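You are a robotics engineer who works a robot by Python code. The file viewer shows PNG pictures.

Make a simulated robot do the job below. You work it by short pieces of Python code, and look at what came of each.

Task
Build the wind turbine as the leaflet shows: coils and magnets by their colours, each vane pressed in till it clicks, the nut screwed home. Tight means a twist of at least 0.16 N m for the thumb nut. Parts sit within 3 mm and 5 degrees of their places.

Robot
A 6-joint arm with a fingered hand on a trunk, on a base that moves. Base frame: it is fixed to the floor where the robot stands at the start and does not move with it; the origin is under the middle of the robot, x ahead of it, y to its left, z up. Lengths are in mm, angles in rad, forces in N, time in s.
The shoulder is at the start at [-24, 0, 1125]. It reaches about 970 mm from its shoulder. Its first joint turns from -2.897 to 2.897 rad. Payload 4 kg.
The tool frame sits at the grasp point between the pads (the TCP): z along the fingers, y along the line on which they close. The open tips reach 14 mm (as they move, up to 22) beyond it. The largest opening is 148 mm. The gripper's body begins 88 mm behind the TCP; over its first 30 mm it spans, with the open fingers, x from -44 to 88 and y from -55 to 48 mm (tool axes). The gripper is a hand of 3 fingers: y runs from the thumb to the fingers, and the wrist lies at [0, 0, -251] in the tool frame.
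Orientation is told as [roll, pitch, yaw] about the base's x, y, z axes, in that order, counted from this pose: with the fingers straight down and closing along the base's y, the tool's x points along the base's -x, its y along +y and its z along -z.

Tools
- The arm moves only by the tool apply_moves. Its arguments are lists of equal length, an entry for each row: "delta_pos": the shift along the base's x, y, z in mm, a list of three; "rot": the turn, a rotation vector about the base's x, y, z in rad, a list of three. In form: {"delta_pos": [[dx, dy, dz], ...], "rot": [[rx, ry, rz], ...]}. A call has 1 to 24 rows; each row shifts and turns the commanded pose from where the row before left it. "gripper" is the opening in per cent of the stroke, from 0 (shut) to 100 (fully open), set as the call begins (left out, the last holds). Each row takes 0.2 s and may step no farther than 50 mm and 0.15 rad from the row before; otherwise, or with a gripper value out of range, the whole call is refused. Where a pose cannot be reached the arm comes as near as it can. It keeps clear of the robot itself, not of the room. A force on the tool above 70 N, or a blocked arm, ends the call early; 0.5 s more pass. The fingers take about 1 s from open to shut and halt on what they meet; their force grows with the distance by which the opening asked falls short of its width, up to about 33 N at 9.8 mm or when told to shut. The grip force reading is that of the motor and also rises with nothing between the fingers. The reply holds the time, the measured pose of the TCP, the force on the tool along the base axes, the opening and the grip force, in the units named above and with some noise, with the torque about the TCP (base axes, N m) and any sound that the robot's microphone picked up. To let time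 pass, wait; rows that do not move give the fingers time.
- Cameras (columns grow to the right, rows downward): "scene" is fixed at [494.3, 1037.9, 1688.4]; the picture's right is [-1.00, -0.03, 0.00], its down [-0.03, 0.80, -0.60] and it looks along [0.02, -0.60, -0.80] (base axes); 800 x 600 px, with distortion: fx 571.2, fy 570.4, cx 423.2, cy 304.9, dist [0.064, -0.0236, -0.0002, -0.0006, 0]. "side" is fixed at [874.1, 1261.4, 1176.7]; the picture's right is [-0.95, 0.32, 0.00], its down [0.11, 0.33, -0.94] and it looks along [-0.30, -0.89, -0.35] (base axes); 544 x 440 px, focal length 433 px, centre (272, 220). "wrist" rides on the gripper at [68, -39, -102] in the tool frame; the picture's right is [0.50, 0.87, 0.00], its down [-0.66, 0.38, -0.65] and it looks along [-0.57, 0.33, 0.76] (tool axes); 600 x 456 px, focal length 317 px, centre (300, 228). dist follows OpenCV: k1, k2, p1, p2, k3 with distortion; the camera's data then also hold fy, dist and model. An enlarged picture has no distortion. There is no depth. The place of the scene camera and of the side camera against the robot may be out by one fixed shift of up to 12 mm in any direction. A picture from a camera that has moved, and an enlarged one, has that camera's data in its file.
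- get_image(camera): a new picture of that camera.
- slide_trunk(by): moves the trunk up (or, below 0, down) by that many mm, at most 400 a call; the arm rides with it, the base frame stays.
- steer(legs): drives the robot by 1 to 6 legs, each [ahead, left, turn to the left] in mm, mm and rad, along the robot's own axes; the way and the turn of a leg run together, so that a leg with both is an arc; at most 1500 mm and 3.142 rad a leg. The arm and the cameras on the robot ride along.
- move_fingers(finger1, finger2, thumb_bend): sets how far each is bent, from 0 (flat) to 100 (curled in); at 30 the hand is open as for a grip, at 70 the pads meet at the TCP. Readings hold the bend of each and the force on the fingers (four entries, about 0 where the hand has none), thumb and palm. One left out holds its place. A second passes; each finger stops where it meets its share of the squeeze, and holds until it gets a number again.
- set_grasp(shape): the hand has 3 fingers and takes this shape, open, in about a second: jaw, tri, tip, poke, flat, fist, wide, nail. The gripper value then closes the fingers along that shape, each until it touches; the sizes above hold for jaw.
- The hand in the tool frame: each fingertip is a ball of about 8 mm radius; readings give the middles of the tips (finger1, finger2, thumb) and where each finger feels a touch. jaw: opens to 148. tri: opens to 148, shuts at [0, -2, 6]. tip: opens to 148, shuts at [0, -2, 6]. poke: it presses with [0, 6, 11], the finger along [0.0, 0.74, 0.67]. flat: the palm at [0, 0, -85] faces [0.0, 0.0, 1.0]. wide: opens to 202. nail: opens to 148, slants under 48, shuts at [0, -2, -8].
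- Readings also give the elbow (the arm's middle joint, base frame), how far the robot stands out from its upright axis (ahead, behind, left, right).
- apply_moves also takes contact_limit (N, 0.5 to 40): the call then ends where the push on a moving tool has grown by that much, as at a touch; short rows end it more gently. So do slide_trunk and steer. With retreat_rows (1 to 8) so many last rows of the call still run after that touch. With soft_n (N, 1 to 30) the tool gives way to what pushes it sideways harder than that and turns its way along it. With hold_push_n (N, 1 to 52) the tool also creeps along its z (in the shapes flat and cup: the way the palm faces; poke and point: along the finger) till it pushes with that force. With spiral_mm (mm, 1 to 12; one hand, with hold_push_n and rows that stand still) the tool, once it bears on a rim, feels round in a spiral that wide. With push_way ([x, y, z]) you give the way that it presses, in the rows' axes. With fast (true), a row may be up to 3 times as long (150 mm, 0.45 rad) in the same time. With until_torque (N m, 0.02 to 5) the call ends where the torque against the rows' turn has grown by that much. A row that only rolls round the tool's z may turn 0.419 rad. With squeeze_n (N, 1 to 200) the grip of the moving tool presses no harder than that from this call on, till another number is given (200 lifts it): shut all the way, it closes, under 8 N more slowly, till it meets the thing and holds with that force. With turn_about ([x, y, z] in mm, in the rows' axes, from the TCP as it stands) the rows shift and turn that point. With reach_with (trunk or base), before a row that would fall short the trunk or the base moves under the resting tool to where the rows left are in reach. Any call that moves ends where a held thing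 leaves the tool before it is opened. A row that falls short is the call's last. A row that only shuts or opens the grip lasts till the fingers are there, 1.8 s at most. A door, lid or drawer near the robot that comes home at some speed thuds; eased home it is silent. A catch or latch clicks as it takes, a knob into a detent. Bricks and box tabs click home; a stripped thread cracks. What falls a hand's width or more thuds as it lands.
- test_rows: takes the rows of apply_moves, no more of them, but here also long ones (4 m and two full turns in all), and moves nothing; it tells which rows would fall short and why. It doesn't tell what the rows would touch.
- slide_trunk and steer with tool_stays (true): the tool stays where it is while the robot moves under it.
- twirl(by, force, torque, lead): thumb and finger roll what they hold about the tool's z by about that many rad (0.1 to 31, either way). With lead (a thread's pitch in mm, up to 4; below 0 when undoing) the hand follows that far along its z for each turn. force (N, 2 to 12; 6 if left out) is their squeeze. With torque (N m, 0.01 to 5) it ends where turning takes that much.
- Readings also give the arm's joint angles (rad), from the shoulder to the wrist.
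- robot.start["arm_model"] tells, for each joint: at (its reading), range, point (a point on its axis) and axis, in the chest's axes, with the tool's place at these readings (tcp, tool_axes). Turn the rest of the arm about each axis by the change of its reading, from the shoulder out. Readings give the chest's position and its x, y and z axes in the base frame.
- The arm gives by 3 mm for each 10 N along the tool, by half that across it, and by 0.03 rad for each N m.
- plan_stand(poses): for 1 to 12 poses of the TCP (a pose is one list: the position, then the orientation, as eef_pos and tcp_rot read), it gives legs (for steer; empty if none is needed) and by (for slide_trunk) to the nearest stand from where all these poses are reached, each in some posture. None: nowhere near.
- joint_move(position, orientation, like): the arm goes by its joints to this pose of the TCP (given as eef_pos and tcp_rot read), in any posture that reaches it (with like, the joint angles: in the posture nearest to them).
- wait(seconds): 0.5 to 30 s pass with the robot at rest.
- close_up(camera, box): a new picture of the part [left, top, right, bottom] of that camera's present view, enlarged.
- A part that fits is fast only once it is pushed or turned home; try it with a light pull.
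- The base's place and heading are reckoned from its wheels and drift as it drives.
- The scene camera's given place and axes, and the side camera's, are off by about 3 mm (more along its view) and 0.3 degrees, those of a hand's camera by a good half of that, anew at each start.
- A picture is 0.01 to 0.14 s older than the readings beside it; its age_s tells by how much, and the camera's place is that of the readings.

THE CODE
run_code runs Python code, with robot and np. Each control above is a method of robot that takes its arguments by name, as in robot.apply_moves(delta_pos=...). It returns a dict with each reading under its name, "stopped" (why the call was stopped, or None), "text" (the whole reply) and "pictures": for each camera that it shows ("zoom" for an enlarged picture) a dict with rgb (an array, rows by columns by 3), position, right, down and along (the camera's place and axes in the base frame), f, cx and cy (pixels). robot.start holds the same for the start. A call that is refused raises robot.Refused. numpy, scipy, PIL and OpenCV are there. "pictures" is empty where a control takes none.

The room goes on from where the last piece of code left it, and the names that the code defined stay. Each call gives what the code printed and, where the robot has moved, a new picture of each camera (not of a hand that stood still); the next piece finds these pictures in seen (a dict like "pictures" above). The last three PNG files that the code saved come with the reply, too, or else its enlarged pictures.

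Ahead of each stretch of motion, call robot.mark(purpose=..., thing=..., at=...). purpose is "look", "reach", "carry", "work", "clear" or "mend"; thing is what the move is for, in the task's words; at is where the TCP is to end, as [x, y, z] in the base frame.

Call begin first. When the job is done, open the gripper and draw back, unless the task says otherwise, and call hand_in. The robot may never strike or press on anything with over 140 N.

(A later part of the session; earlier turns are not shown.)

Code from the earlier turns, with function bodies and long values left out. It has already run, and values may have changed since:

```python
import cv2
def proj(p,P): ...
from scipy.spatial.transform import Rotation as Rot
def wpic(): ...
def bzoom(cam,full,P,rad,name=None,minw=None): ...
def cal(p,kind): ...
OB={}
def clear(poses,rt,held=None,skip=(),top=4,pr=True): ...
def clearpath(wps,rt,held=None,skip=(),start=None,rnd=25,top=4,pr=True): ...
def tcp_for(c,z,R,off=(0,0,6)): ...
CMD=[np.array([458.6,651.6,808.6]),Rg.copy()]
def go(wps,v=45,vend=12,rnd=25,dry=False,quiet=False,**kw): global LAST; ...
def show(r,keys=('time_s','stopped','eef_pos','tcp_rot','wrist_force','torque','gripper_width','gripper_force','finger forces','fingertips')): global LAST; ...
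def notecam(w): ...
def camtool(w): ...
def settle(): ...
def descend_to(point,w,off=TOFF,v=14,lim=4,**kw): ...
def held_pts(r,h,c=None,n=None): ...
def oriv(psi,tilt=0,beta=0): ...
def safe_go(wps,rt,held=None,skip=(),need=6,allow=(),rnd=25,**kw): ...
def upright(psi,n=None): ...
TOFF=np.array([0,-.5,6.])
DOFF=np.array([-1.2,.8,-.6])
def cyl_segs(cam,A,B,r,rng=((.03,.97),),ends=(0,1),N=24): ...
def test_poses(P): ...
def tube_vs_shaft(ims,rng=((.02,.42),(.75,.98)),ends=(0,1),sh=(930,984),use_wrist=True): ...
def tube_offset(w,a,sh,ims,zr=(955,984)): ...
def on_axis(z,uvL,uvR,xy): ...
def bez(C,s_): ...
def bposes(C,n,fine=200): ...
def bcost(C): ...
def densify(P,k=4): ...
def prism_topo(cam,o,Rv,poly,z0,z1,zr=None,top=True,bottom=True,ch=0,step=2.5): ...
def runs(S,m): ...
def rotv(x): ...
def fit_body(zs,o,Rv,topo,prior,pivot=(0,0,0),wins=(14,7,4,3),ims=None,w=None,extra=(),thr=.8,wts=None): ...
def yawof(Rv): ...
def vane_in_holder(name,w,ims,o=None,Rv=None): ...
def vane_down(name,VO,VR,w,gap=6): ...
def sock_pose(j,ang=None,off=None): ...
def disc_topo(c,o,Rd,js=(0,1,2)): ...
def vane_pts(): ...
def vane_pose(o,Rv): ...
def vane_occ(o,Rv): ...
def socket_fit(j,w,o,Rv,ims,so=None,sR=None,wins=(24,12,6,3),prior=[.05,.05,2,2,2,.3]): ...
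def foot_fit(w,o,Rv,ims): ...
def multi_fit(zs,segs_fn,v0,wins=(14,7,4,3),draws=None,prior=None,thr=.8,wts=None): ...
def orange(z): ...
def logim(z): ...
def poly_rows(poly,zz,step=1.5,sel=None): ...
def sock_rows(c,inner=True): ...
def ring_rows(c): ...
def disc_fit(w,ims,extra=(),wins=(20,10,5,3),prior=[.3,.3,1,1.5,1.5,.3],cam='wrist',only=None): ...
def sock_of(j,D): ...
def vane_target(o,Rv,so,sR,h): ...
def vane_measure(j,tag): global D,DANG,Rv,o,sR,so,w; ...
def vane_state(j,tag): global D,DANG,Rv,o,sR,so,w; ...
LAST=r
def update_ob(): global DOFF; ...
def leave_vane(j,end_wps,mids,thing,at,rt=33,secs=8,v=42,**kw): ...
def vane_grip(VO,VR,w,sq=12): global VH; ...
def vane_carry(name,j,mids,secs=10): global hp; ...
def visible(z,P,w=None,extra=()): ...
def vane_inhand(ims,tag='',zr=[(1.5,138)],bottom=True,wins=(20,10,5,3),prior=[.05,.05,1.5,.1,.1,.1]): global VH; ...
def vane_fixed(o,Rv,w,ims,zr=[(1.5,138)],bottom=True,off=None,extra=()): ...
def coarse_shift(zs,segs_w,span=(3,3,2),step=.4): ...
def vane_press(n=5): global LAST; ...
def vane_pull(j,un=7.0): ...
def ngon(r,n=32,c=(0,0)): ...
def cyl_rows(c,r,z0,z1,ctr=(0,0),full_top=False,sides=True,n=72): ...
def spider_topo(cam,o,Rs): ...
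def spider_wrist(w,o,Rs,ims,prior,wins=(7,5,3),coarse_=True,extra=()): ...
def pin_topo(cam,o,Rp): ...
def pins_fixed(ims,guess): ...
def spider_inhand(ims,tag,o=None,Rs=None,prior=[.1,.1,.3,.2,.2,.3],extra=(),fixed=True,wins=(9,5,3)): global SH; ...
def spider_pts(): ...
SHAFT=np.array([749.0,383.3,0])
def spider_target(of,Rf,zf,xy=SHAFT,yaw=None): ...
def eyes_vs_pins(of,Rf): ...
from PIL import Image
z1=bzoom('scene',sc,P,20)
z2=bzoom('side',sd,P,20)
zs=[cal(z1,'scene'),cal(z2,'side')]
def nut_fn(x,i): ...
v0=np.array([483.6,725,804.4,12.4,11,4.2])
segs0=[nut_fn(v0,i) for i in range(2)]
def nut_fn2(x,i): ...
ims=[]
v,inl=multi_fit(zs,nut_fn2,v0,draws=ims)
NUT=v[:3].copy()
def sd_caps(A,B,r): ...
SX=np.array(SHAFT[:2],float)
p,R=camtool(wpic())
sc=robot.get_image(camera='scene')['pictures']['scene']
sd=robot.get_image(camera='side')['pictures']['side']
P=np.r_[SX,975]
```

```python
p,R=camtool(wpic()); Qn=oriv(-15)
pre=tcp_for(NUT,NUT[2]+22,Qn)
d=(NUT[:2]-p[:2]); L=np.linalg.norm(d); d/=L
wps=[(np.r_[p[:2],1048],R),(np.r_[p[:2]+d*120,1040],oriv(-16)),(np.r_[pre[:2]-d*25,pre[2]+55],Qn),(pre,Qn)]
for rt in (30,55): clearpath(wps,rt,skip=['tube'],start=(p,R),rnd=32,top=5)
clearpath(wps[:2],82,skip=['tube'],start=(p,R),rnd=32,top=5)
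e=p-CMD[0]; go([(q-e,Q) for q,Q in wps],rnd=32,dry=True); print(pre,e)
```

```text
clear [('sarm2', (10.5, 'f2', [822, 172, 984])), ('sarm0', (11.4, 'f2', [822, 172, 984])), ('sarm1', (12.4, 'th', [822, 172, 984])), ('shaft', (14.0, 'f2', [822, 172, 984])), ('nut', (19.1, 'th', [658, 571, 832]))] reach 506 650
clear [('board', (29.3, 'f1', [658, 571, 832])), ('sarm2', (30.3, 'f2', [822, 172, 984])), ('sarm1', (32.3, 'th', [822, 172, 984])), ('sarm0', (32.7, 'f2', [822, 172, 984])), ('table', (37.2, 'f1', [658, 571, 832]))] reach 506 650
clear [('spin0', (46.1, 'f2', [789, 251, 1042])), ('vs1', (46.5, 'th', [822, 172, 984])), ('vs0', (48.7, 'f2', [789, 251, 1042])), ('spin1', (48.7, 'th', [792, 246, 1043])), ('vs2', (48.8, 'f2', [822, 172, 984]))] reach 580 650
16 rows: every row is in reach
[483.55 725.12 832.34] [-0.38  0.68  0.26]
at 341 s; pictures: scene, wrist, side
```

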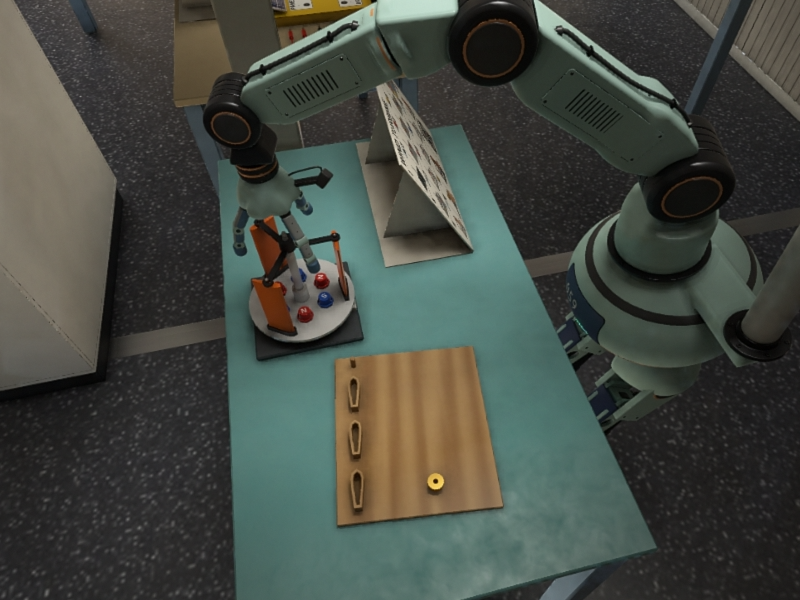

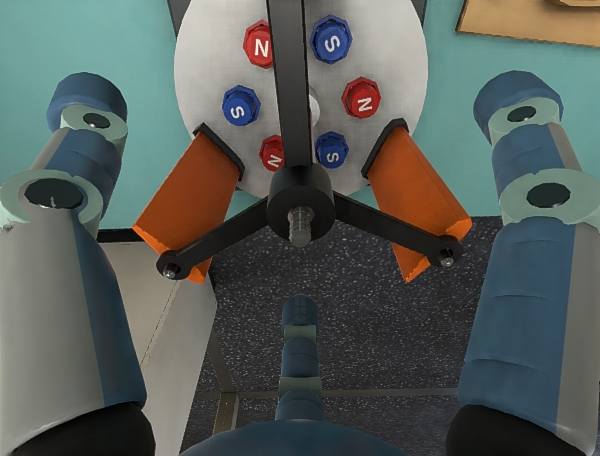

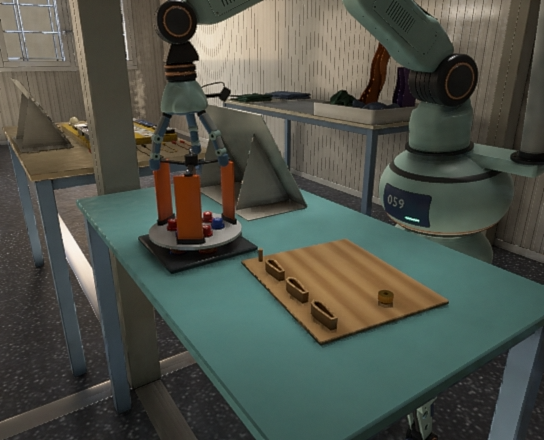

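```python
robot.mark(purpose='reach',thing='thumb nut',at=tcp_for(NUT,799.3,Qn).tolist())
r=safe_go(wps,30,skip=['tube'],rnd=32,gripper=29)
w=settle(); notecam(w); print(LAST['shape'],LAST['bend'],TOFF)
ims=[]
z=bzoom('wrist',w,NUT,30); Image.fromarray(z['rgb']).save('n1.png')
```

```text
clear [('sarm2', (10.5, 'f2', [822, 172, 984])), ('sarm0', (11.4, 'f2', [822, 172, 984])), ('sarm1', (12.4, 'th', [822, 172, 984])), ('shaft', (14.0, 'f2', [822, 172, 984])), ('nut', (19.1, 'th', [658, 571, 832])), ('board', (29.3, 'f1', [658, 571, 832]))] reach 506 650
time_s=344.7 | stopped=None | eef_pos=[482.0, 725.2, 831.9] | tcp_rot=[0.001, 0.001, -0.264] | wrist_force=[-1.1, -1.0, -0.7] | torque=[-0.06, -0.01, 0.0] | gripper_width=43.2 | gripper_force=0.2 | finger forces=[0.0, 0.0, 0.1, 0.1, 0.0, 0.1] | fingertips=[[25.3, 14.2, 5.8], [-24.0, 13.8, 5.2], [0.2, -30.2, 6.6]]
   err [-1.93  0.76 -0.18] [ 0.07  0.04 -0.13]
tip [58.0, 59.0, 58.0] [ 0.  -0.5  6. ]
at 345 s; pictures: scene, wrist, side, n1.png
```

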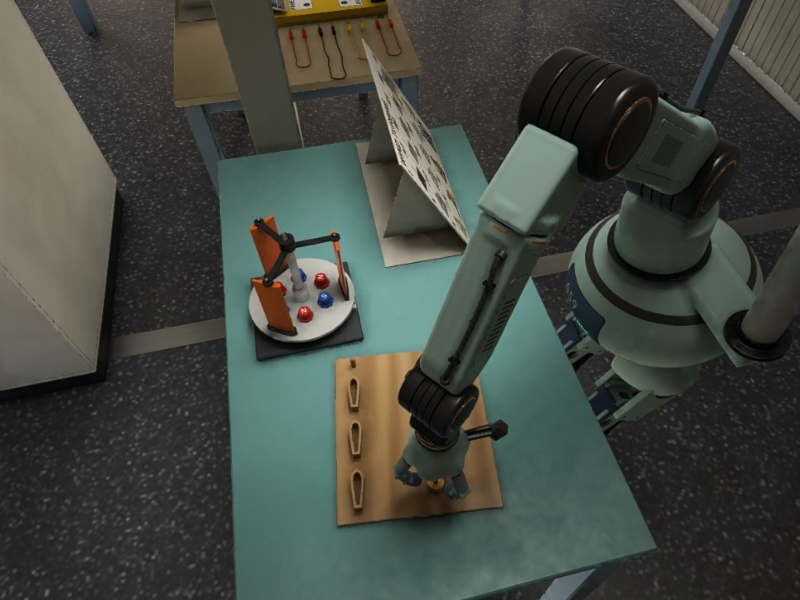

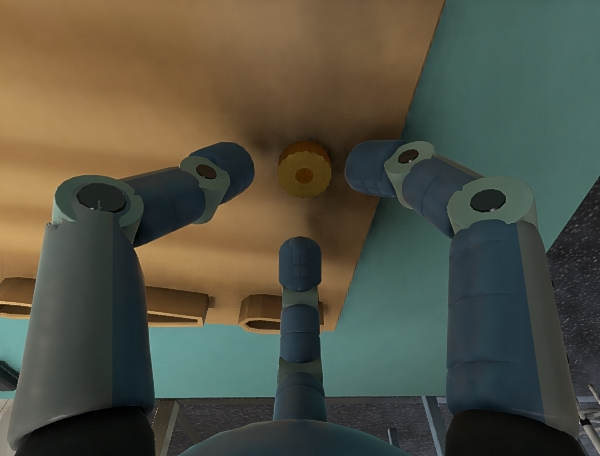

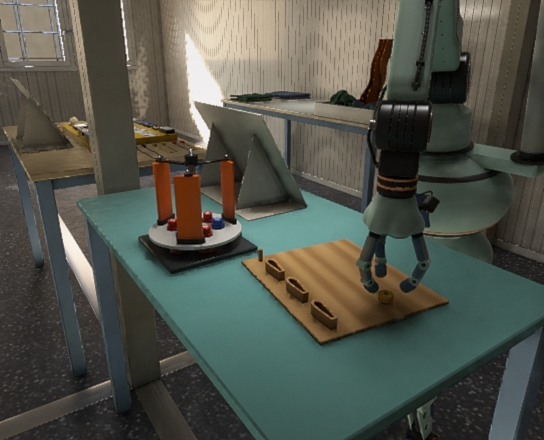

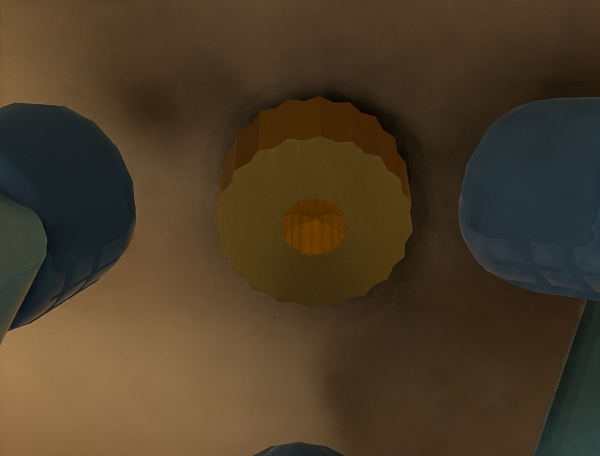

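```python
def nut_topo(cam,o,Rv):
    cc=(cam-o)@Rv
    S=cyl_rows(cc,12.63,-11,0,full_top=True,sides=False)
    if cc[2]>0:
        a=np.linspace(0,2*np.pi,30,endpoint=False); S.append(np.c_[4.2*np.cos(a),4.2*np.sin(a),0*a])
    return S
w=wpic(); zw=cal(bzoom('wrist',w,NUT,30),'wrist'); ims=[]
o,Rv,inl=fit_body([zw],NUT.copy(),np.eye(3),nut_topo,[.01,.01,.01,50,50,50],wins=(20,10,6,4),ims=ims,w=w,thr=.5)
print(o,inl,o-NUT)
o2,Rv,inl=fit_body([zw],np.r_[o[:2],NUT[2]],np.eye(3),nut_topo,[.01,.01,50,50,50,50],wins=(14,6,4),ims=ims,w=w,thr=.5)
print(o2,inl,o2-NUT)
Image.fromarray(ims[0]).save('n1.png')
p,R=camtool(w); print(p,(o-p)@R,(o2-p)@R)
```

```text
[481.3  726.32 804.41] 0.64 [-2.25  1.2   0.07]
[481.35 726.35 804.34] 0.63 [-2.21  1.22  0.  ]
[481.65 724.33 830.82] [ 0.82  1.77 26.42] [ 0.79  1.8  26.49]
at 345 s; pictures: n1.png
```

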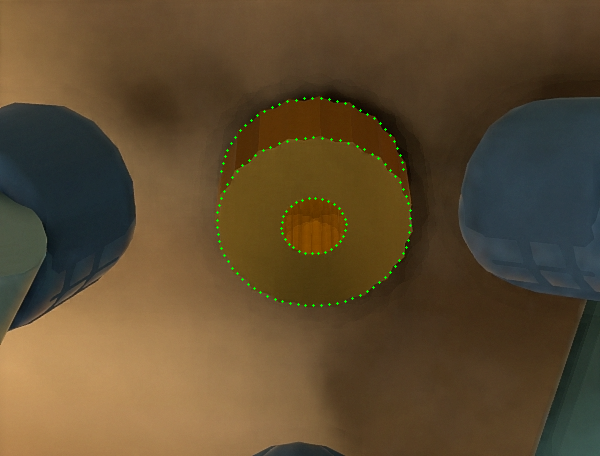

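```python
NW=o.copy()
r=descend_to([NW[0],NW[1],799.5],w)
w=settle(); notecam(w); zw=cal(bzoom('wrist',w,NW,30),'wrist'); ims=[]
o,Rv,inl=fit_body([zw],NW.copy(),np.eye(3),nut_topo,[.01,.01,.3,50,50,50],wins=(20,10,6,4),ims=ims,w=w,thr=.5)
p,R=camtool(w); print(o,inl,(o-p)@R); Image.fromarray(ims[0]).save('n1.png')
```

```text
time_s=345.6 | stopped=None | eef_pos=[480.4, 728.7, 805.9] | tcp_rot=[0.001, 0.001, -0.264] | wrist_force=[0.8, -0.1, 0.0] | torque=[0.0, 0.01, 0.01] | gripper_width=43.2 | gripper_force=0.0 | finger forces=[0.1, 0.0, 0.0, 0.0, 0.0, 0.0] | fingertips=[[25.3, 14.2, 5.8], [-24.0, 13.8, 5.2], [0.2, -30.2, 6.6]]
   err [-2.91  1.38 -0.86] [ 0.07  0.04 -0.13]
[481.88 725.8  804.6 ] 0.69 [-1.9  -1.16  1.43]
at 346 s; pictures: scene, wrist, side, n1.png
```

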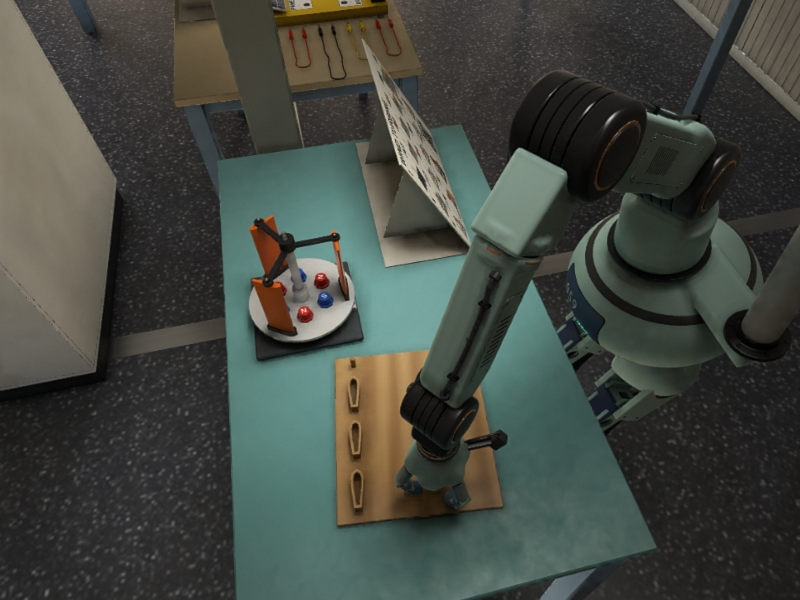

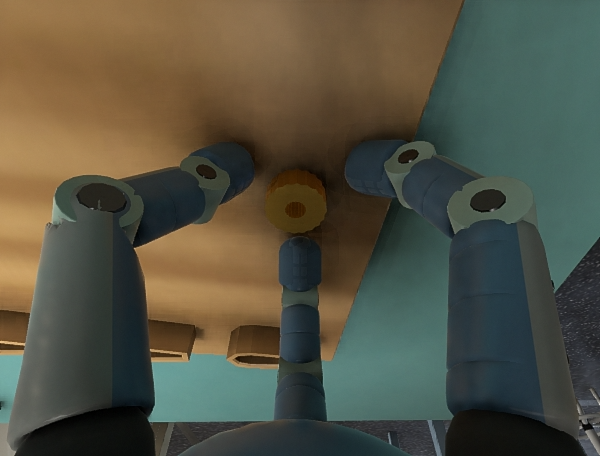

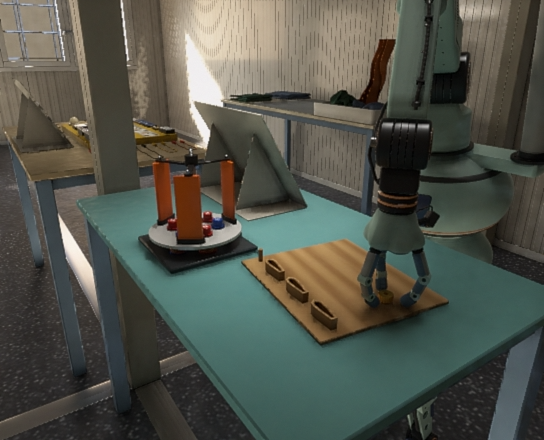

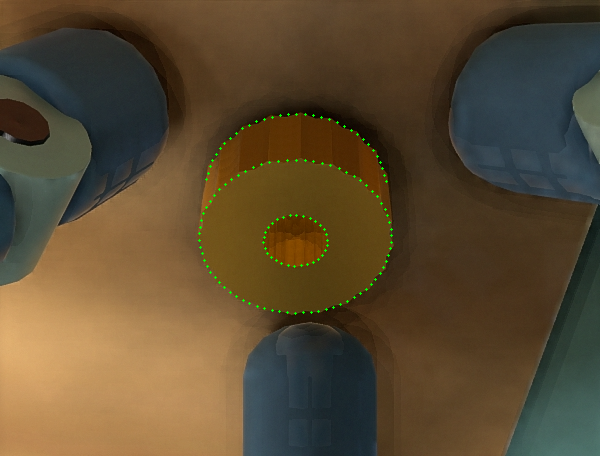

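```python
d=R@np.array([*((o-p)@R)[:2]-TOFF[:2],0.3]); print(d)
r=robot.apply_moves(delta_pos=[d.tolist(),[0,0,0]],rot=[[0,0,0]]*2,gripper=0,squeeze_n=7); CMD[0]=CMD[0]+d; show(r)
for i in range(3):
    if min(r['finger forces'][k] for k in (0,1,4))>3.2: break
    r=robot.apply_moves(delta_pos=[[0,0,0]],rot=[[0,0,0]]); show(r)
def nut_inhand(o0,R0_=np.eye(3),tag='',fixed=False):
    w=settle(); notecam(w); zs=[cal(bzoom('wrist',w,o0,30),'wrist')]; ims=[]
    o,Rv,inl=fit_body(zs,o0.copy(),R0_,nut_topo,[.01,.01,.01,.05,.05,50],wins=(20,10,6,4),ims=ims,w=w,thr=.5)
    p,R=camtool(w); print(tag,o,'tilt',Rv[:2,2]*57.3,inl,'tool',(o-p)@R,(Rv[:,2]@R)[:2]*57.3); Image.fromarray(ims[0]).save('n1.png')
    return o,Rv,(o-p)@R,Rv[:,2]@R,w
o,Rv,HC,HN,w=nut_inhand(o)
```

```text
[ 1.66 -1.14 -0.3 ]
time_s=346.5 | stopped=None | eef_pos=[483.2, 728.8, 806.5] | tcp_rot=[0.003, 0.001, -0.264] | wrist_force=[0.0, -0.1, 0.4] | torque=[0.01, -0.02, 0.0] | gripper_width=22.7 | gripper_force=0.1 | finger forces=[0.8, 0.1, 0.0, 0.0, 0.7, 0.1] | fingertips=[[17.4, 9.7, 6.0], [-18.1, 9.8, 6.4], [-0.3, -20.4, 5.8]]
   >> ['touch: [[10.6, 7.0, 6.8], -, [-1.4, -12.9, 6.2]]']
time_s=347.1 | stopped=None | eef_pos=[483.1, 728.8, 806.4] | tcp_rot=[0.003, 0.001, -0.264] | wrist_force=[-0.1, -0.2, 0.3] | torque=[-0.02, 0.0, -0.02] | gripper_width=20.2 | gripper_force=5.1 | finger forces=[4.9, 4.8, 0.0, 0.0, 5.2, 0.0] | fingertips=[[16.3, 9.0, 5.9], [-16.6, 9.2, 5.5], [0.6, -19.5, 6.0]]
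   >> ['mean force: [-0.12, -0.35, 0.51]', 'touch: [[10.3, 7.6, 5.5], [-11.0, 4.6, 5.8], [-1.2, -12.9, 6.6]]']
 [483.47 725.34 805.44] tilt [-0.55 -0.27] 0.72 tool [-0.12 -0.3   1.68] [ 0.44 -0.24]
at 347 s; pictures: scene, wrist, side, n1.png
```

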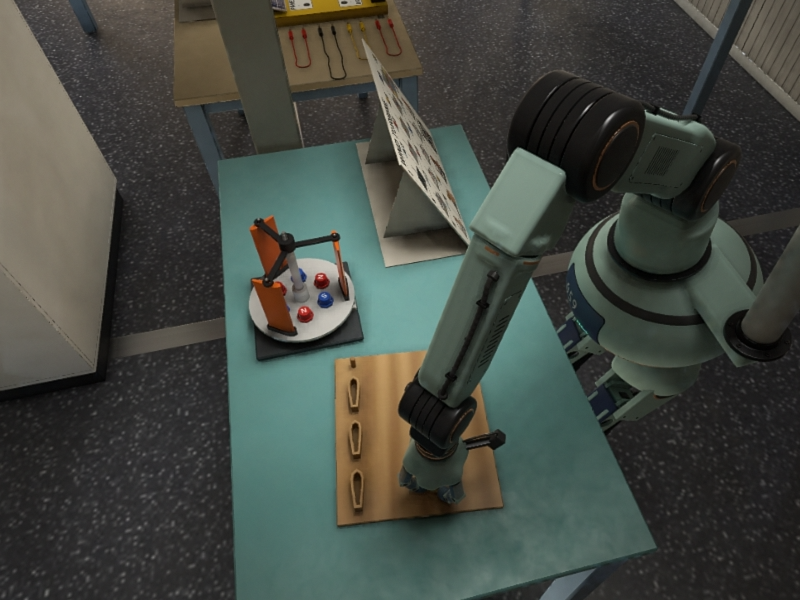

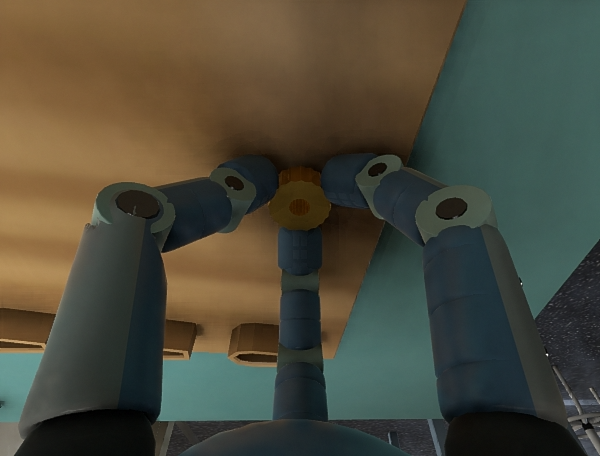

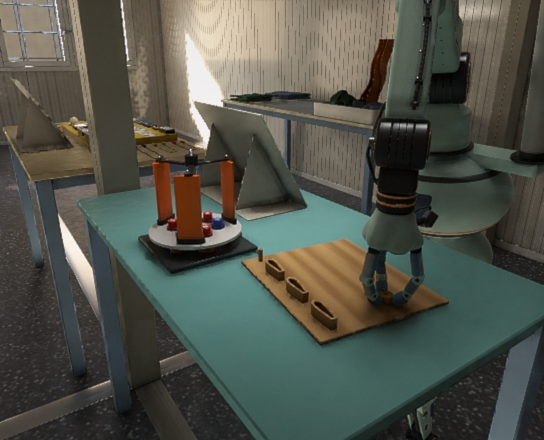

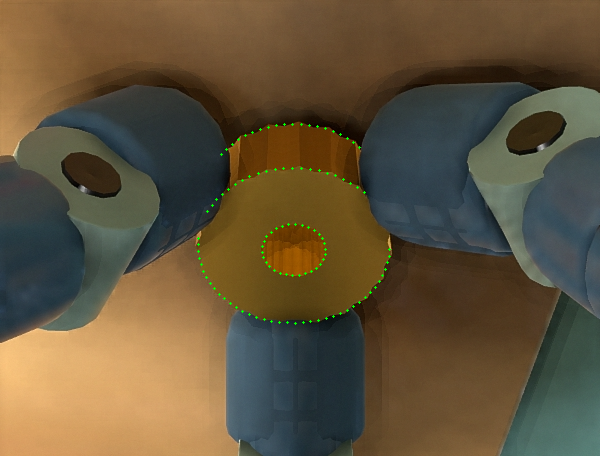

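```python
p,R=camtool(w); Qs=upright(2); SH=np.array([SHAFT[0],SHAFT[1],1002.3])
top=SH+DOFF+[0,0,16+9]; ph=top-Qs@HC
d=(ph[:2]-p[:2]); d/=np.linalg.norm(d)
wps=[(p+[0,0,60],R),(np.r_[ph[:2]-d*190,1035],upright(-5)),(np.r_[ph[:2]-d*5,ph[2]+26],Qs),(ph,Qs)]
held=held_pts(12.7,16)
clearpath(wps,20,held=held,skip=['nut','tube','board','table'],start=(p,R),rnd=28,top=5); e=p-CMD[0]
go([(q-e,Q) for q,Q in wps],rnd=28,dry=True,v=38)
robot.mark(purpose='carry',thing='thumb nut',at=(ph-[0,0,10]).tolist())
r=safe_go(wps,20,held=held,skip=['nut','tube','board','table'],rnd=28,v=38,vend=6,need=5)
p,R=camtool(wpic()); o,Rv,HC,HN,w=nut_inhand(p+R@HC)
```

```text
clear [('shaft', (8.2, 'held', [823, 173, 1028])), ('sarm2', (37.2, 'held', [823, 173, 1028])), ('sarm0', (37.3, 'held', [823, 173, 1028])), ('sarm1', (37.3, 'held', [823, 173, 1028])), ('v3h', (65.2, 'f2', [658, 572, 807]))] reach 506 639
17 rows: every row is in reach
clear [('shaft', (8.2, 'held', [823, 173, 1028])), ('sarm2', (37.2, 'held', [823, 173, 1028])), ('sarm0', (37.3, 'held', [823, 173, 1028])), ('sarm1', (37.3, 'held', [823, 173, 1028])), ('v3h', (65.2, 'f2', [658, 572, 807])), ('spin0', (66.0, 'f2', [800, 229, 1049]))] reach 506 639
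time_s=351.1 | stopped=None | eef_pos=[746.2, 386.9, 1028.1] | tcp_rot=[0.0, -0.001, 0.031] | wrist_force=[0.5, 0.2, -1.5] | torque=[0.0, 0.02, 0.0] | gripper_width=21.3 | gripper_force=5.0 | finger forces=[4.9, 4.4, 0.0, 0.0, 5.2, 0.1] | fingertips=[[16.3, 9.0, 5.9], [-16.6, 9.2, 5.5], [0.6, -19.5, 6.0]]
   >> ['touch: [[9.6, 6.3, 5.6], [-11.1, 5.6, 6.6], [-1.1, -13.1, 6.4]]']
   err [-2.92  1.77  0.39] [ 0.26 -0.49 -0.22]
 [ 747.2   384.82 1027.86] tilt [-0.61 -1.84] 0.69 tool [-0.15 -0.76  0.96] [ 0.7  -1.83]
at 351 s; pictures: scene, wrist, side, n1.png
```

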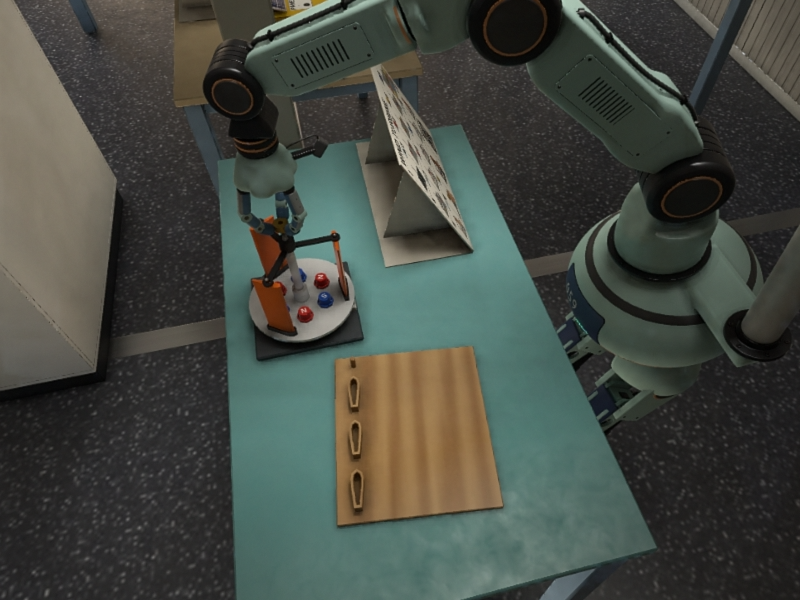

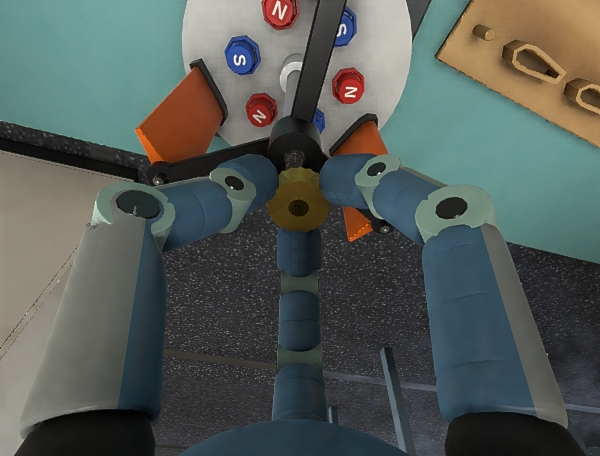

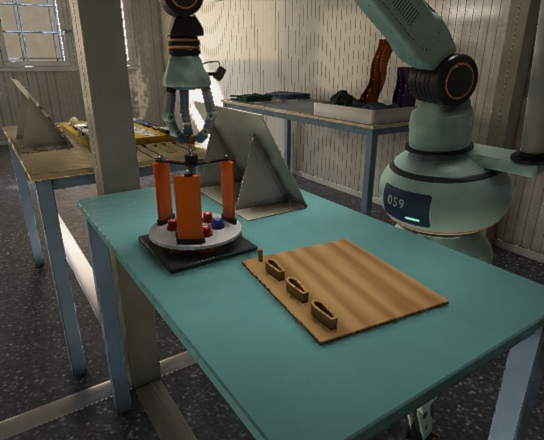

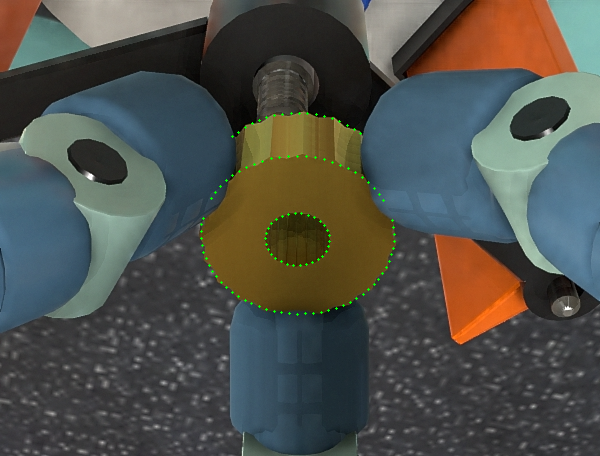

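```python
def nut_topo2(cam,o,Rv):
    S=nut_topo(cam,o,Rv); return S
def thread_rows(cam,c):
    A=np.r_[c[:2],989.5]; B=np.r_[c[:2],1000.5]; return cyl_segs(cam,A,B,3.8,ends=(),N=10)
def nut_fixed(o0,R0_=np.eye(3),w=None,sv=True):
    w=w or wpic(); sc=robot.get_image(camera='scene')['pictures']['scene']; sd=robot.get_image(camera='side')['pictures']['side']
    zs=[cal(bzoom('scene',sc,o0-[0,0,12],20),'scene'),cal(bzoom('side',sd,o0-[0,0,12],20),'side')]; ims=[]
    o,Rv,inl=fit_body(zs,o0.copy(),R0_,nut_topo,[.01,.01,.01,.1,.1,50],wins=(10,6,4,3),ims=ims,w=w,thr=.6)
    print('fixed',o,'vs shaft',o[:2]-SX,'tilt',Rv[:2,2]*57.3,'foot',o-16*Rv[:,2]-SH,inl)
    for i,z in enumerate(zs):
        for q in (SH,np.r_[SX,988.2]):
            u=proj(z,q)[0]; cv2.circle(ims[i],(int(u[0]),int(u[1])),1,(255,0,0),-1)
        u=proj(z,o-[0,0,12])[0].astype(int); h=120 if i==0 else 90
        Image.fromarray(ims[i][max(u[1]-h,0):u[1]+h,max(u[0]-h,0):u[0]+h]).resize((720,720),Image.BICUBIC).save(f'f{i}.png')
    return o,Rv,zs
of,Rf,zs=nut_fixed(o-DOFF,Rv,w)
# shaft in the hand camera
zw=cal(bzoom('wrist',w,np.r_[SX,992],20),'wrist')
def hub_topo(cam,o,Rv):
    cc=(cam-o)@Rv; a=np.linspace(0,2*np.pi,60,endpoint=False)
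    return [np.c_[13.9*np.cos(a),13.9*np.sin(a),0*a-1.1],np.c_[5*np.cos(a[::2]),5*np.sin(a[::2]),0*a[::2]]]
ims=[]; ex=[[*(o-Rv[:,2]*s),12] for s in (3,8)]
os_,_,inl=fit_body([zw],np.r_[SX,988.2]+DOFF,np.eye(3),hub_topo,[.01,.01,.5,50,50,50],wins=(20,10,6,4),ims=ims,w=w,thr=.4,extra=ex)
print('shaft in wrist',os_,inl,'nut foot - shaft',(o-16*Rv[:,2]-os_)); Image.fromarray(ims[0]).save('n1.png')
```

```text
fixed [ 748.5   385.27 1027.42] vs shaft [-0.5   1.97] tilt [-1.04 -1.75] foot [-0.21  2.46  9.13] 0.84
shaft in wrist [747.7  382.71 988.55] 0.67 nut foot - shaft [-0.33  2.62 23.32]
at 351 s; pictures: f0.png, f1.png, n1.png
```

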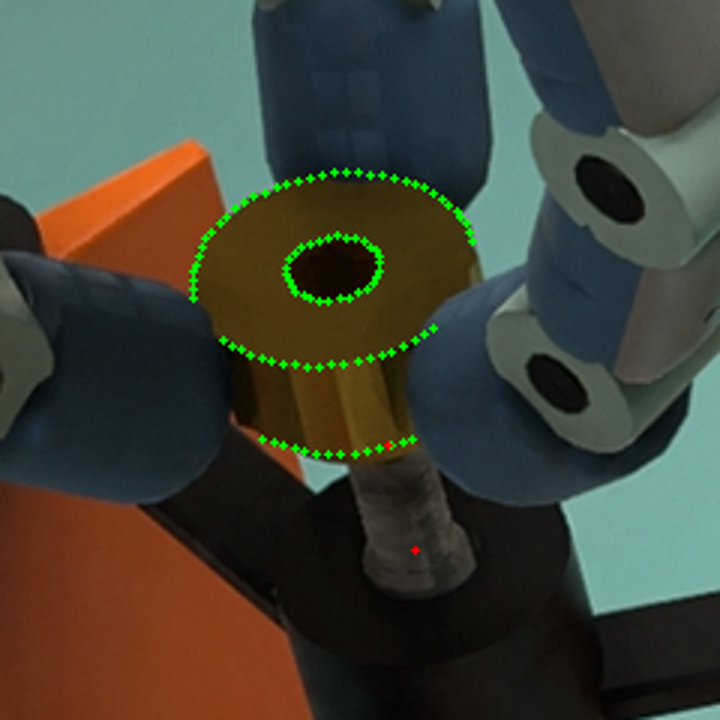

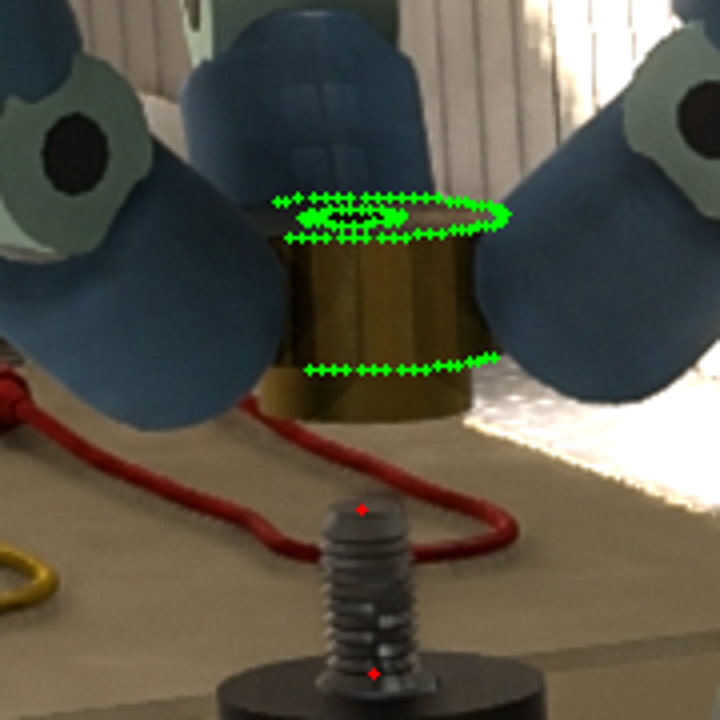

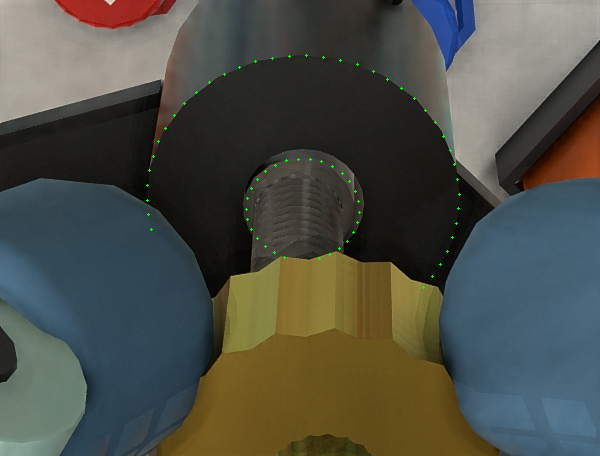

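```python
def nut_step(o,n,target,v=6,**kw):
    """o: nut top centre (fixed frame), n: its axis; bring its foot to target, upright"""
    w=wpic(); p,R=camtool(w); foot_tool=HC-16*HN
    ax=np.cross(n,[0,0,1.]); s=np.linalg.norm(ax); dR=Rot.from_rotvec(ax/s*np.arctan2(s,n[2])).as_matrix()
    foot=o-16*n; arm=CMD[1]@foot_tool
    pt=CMD[0]+arm+(target-foot)-dR@arm
    return go([(CMD[0]+(pt-CMD[0])*[.9,.9,.45],dR@CMD[1]),(pt,dR@CMD[1])],v=v,vend=3,rnd=3,**kw)
n=(Rf[:,2]+Rv[:,2]); n/=np.linalg.norm(n)
r=nut_step(of,n,SH+[0,0,1.8])
p,R=camtool(wpic()); o,Rv,HC,HN,w=nut_inhand(p+R@HC); of,Rf,zs=nut_fixed(o-DOFF,Rv,w)
```

```text
time_s=352.0 | stopped=None | eef_pos=[749.2, 384.0, 1019.6] | tcp_rot=[-0.032, 0.017, 0.03] | wrist_force=[0.2, 0.0, -1.8] | torque=[0.01, -0.01, 0.0] | gripper_width=21.3 | gripper_force=4.7 | finger forces=[4.8, 4.4, 0.1, 0.0, 5.1, 0.0] | fingertips=[[16.3, 9.0, 5.9], [-16.6, 9.2, 5.5], [0.6, -19.5, 6.0]]
   >> ['touch: [[9.9, 6.1, 5.6], [-11.6, 4.7, 5.5], [-0.6, -12.7, 5.2]]']
   err [-0.43  0.81 -0.77] [ 0.18 -0.34 -0.26]
 [ 749.15  381.83 1019.29] tilt [-0.3  -0.03] 0.66 tool [-0.27 -0.69  1.16] [ 1.22 -1.82]
fixed [ 750.49  382.14 1019.88] vs shaft [ 1.49 -1.16] tilt [-0.32  0.2 ] foot [ 1.58 -1.21  1.58] 0.85
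at 352 s; pictures: scene, wrist, side, n1.png, f0.png, f1.png
```

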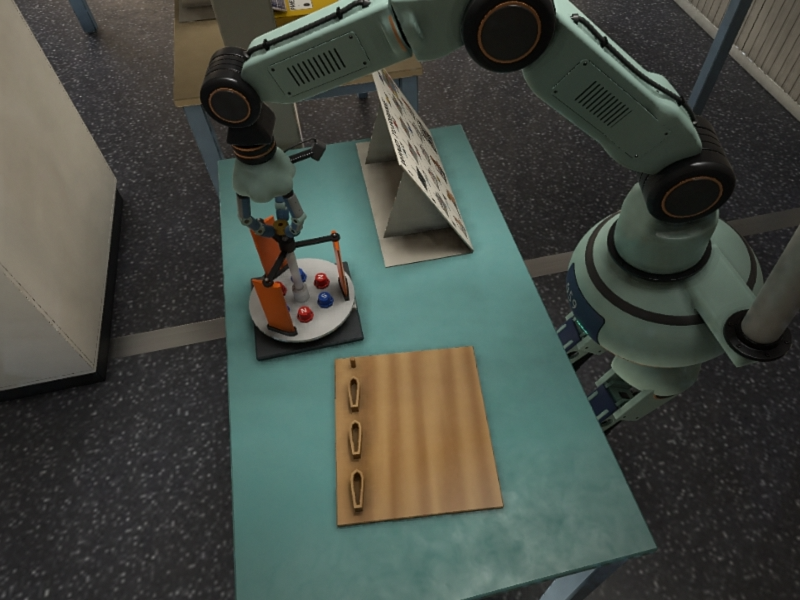

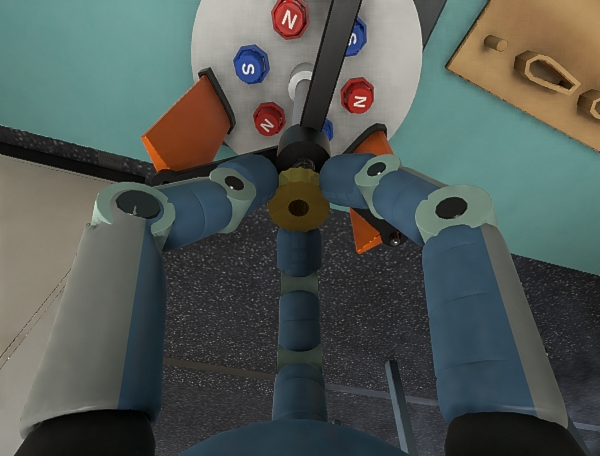

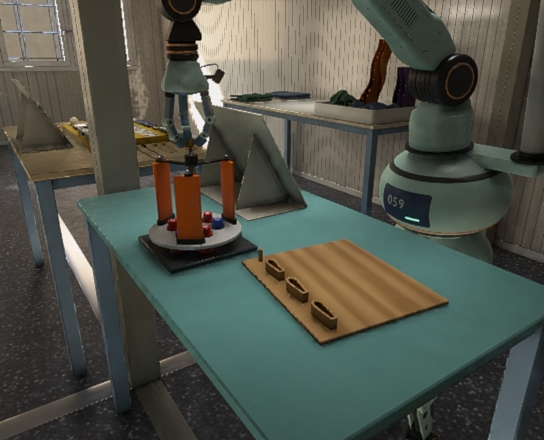

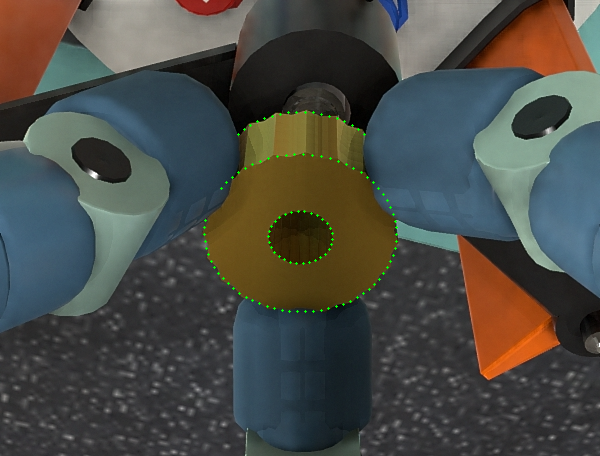

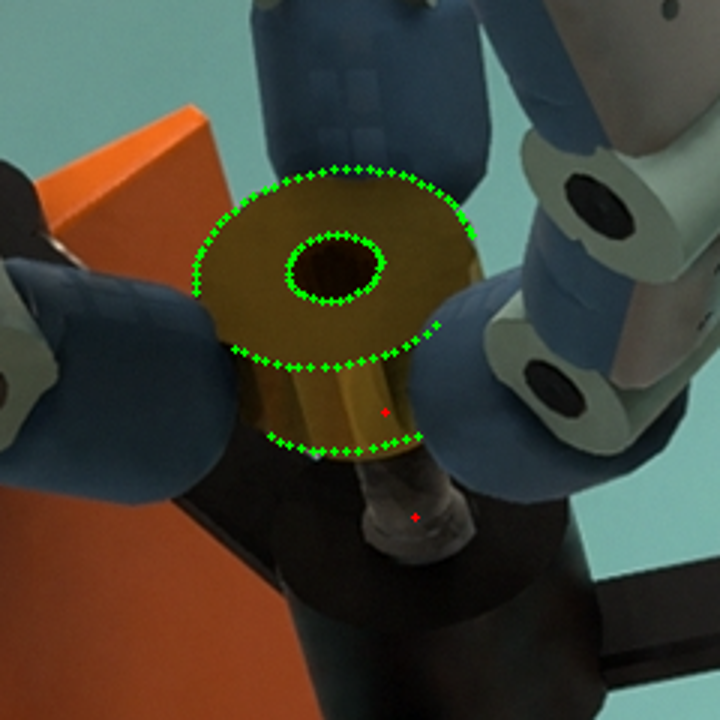

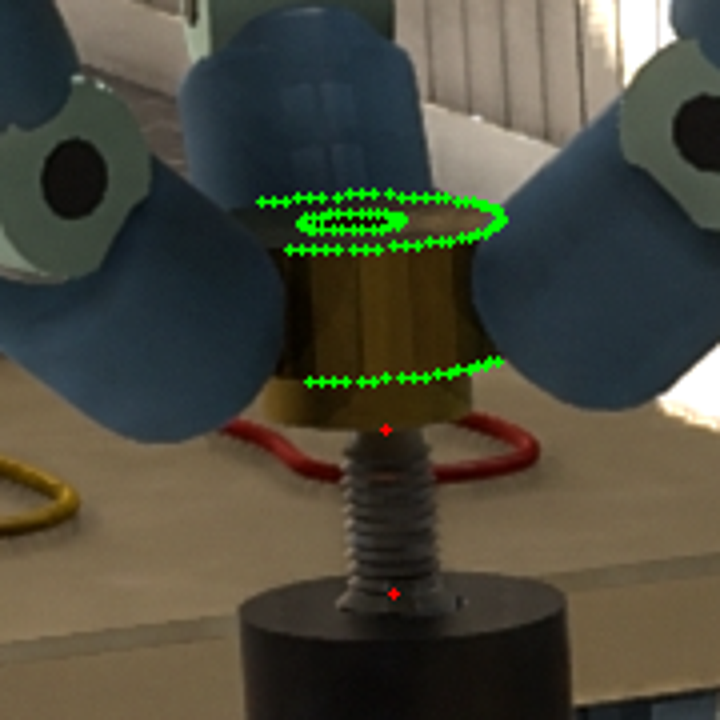

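```python
d=np.array([-1.6,1.2,-1.0])
r=robot.apply_moves(delta_pos=[d.tolist()],rot=[[0,0,0]]); CMD[0]=CMD[0]+d; show(r)
p,R=camtool(wpic()); o,Rv,HC,HN,w=nut_inhand(p+R@HC); of,Rf,zs=nut_fixed(o-DOFF,Rv,w)
```

```text
time_s=352.5 | stopped=None | eef_pos=[747.0, 385.2, 1019.5] | tcp_rot=[-0.034, 0.015, 0.03] | wrist_force=[0.4, -0.1, 0.6] | torque=[0.01, 0.03, 0.01] | gripper_width=21.3 | gripper_force=5.2 | finger forces=[4.5, 4.4, 0.0, 0.1, 5.6, 0.0] | fingertips=[[16.3, 9.0, 5.9], [-16.6, 9.2, 5.5], [0.6, -19.5, 6.0]]
   >> ['touch: [[10.1, 6.0, 6.8], [-11.5, 4.9, 5.5], [-0.6, -12.8, 5.9]]']
 [ 746.72  384.63 1017.85] tilt [-0.92  0.76] 0.65 tool [-0.3 -0.7  1.1] [ 1.74 -1.16]
fixed [ 748.65  383.98 1017.91] vs shaft [-0.35  0.68] tilt [-0.78  0.75] foot [-0.13  0.47 -0.39] 0.83
at 353 s; pictures: scene, wrist, side, n1.png, f0.png, f1.png
```

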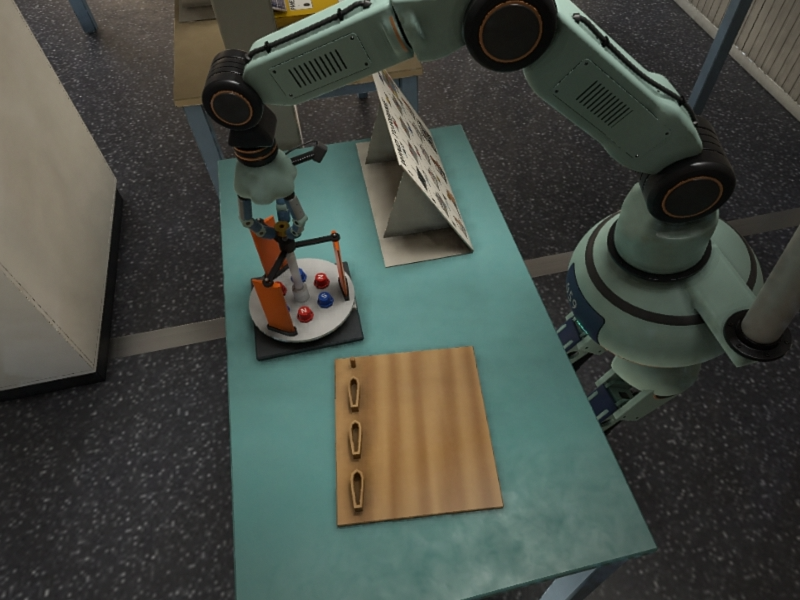

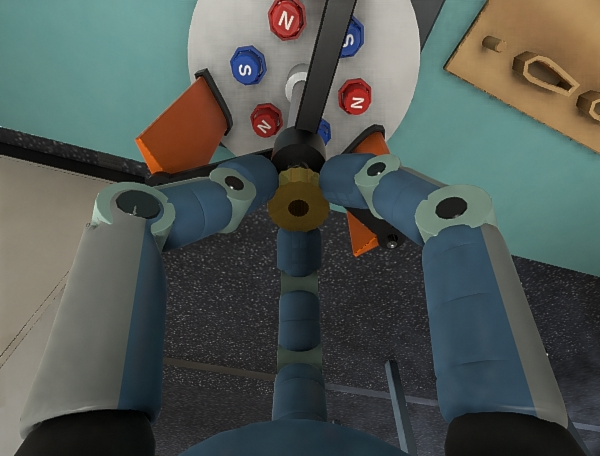

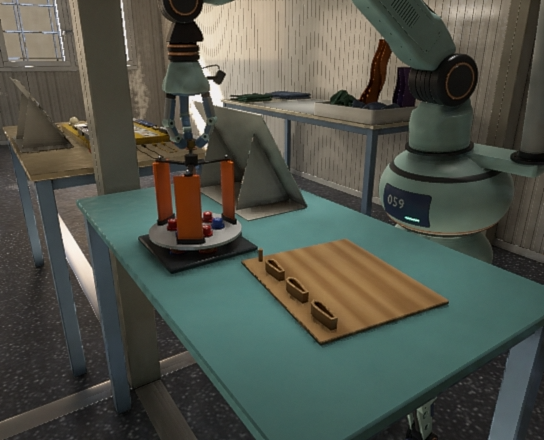

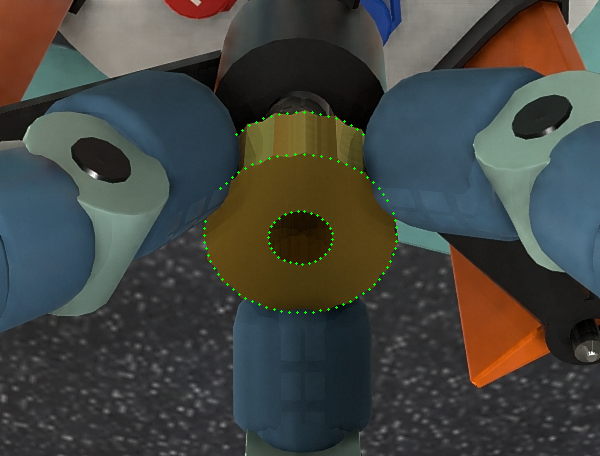

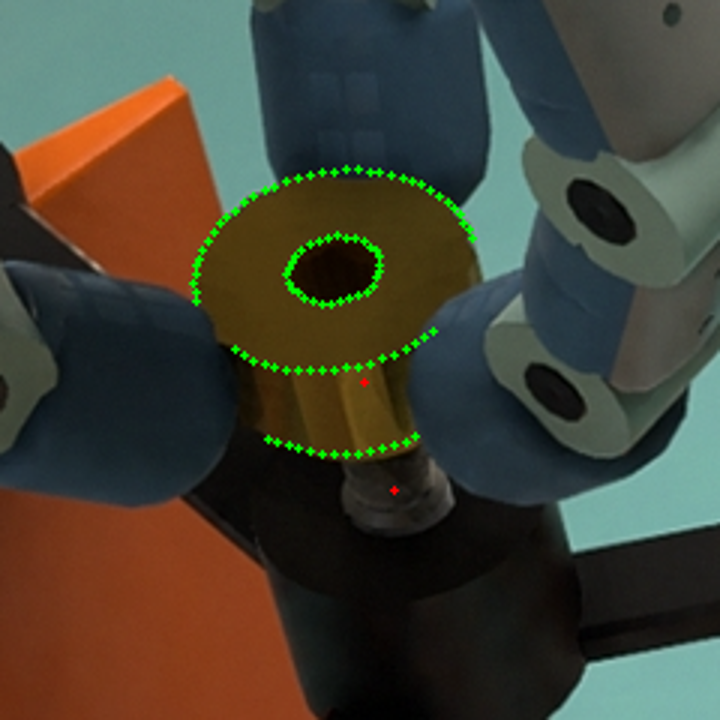

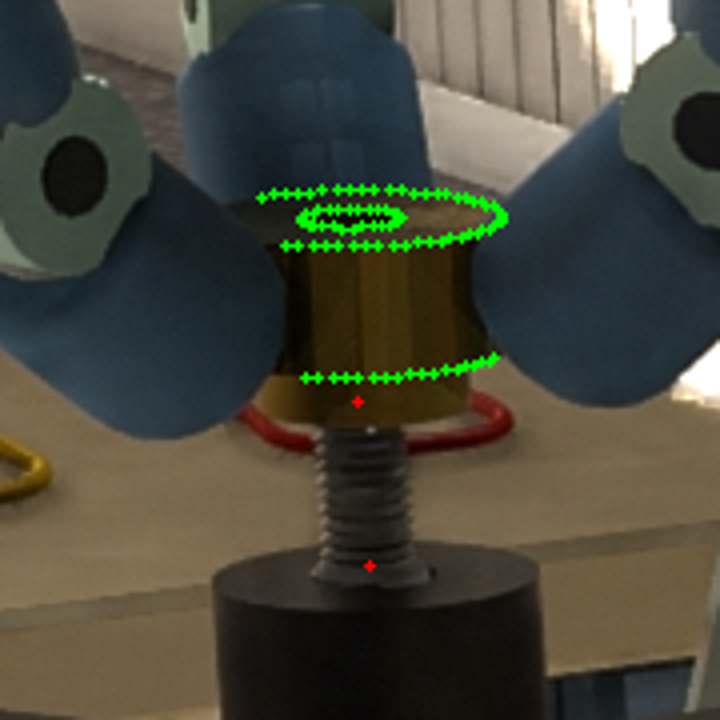

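```python
robot.mark(purpose='work',thing='thumb nut',at=(CMD[0]-[0,0,3]).tolist())
r=robot.apply_moves(delta_pos=[[0,0,0]]*5,rot=[[0,0,0]]*5,hold_push_n=3,push_way=[0,0,-1]); show(r); print(r['text'][:300])
p,R=camtool(wpic()); o,Rv,HC,HN,w=nut_inhand(p+R@HC); of,Rf,zs=nut_fixed(o-DOFF,Rv,w)
```

```text
time_s=353.7 | stopped=None | eef_pos=[746.2, 385.1, 1016.4] | tcp_rot=[-0.034, 0.017, 0.03] | wrist_force=[1.4, -0.3, -1.4] | torque=[0.02, -0.03, -0.03] | gripper_width=21.3 | gripper_force=4.8 | finger forces=[4.5, 4.6, 0.0, 0.0, 5.8, 0.1] | fingertips=[[17.3, 7.5, 5.9], [-16.6, 9.2, 5.5], [0.6, -19.5, 6.0]]
   >> ['mean force: [0.86, -0.56, 0.0]', 'touch: [[9.3, 6.2, 6.7], [-11.9, 5.9, 6.0], [-1.0, -12.3, 5.6]]']
time_s: 353.7
eef_pos: [746.2, 385.1, 1016.4]
tcp_rot: [-0.034, 0.017, 0.03]
wrist_force: [1.4, -0.3, -1.4]
mean force: [0.86, -0.56, 0.0]
torque: [0.02, -0.03, -0.03]
gripper_width: 21.3
gripper_force: 4.8
shape: tip
bend: [65.0, 64.0, 64.0]
finger forces: [4.5, 4.6, 0.0, 0.0, 5.8, 0.1]
fingertips:
 [ 747.34  383.86 1015.64] tilt [-1.26  1.04] 0.68 tool [-0.19 -0.63  1.06] [ 2.13 -0.83]
fixed [ 748.42  383.67 1014.96] vs shaft [-0.58  0.37] tilt [-1.21  0.92] foot [-0.24  0.11 -3.33] 0.85
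at 354 s; pictures: scene, wrist, side, n1.png, f0.png, f1.png
```

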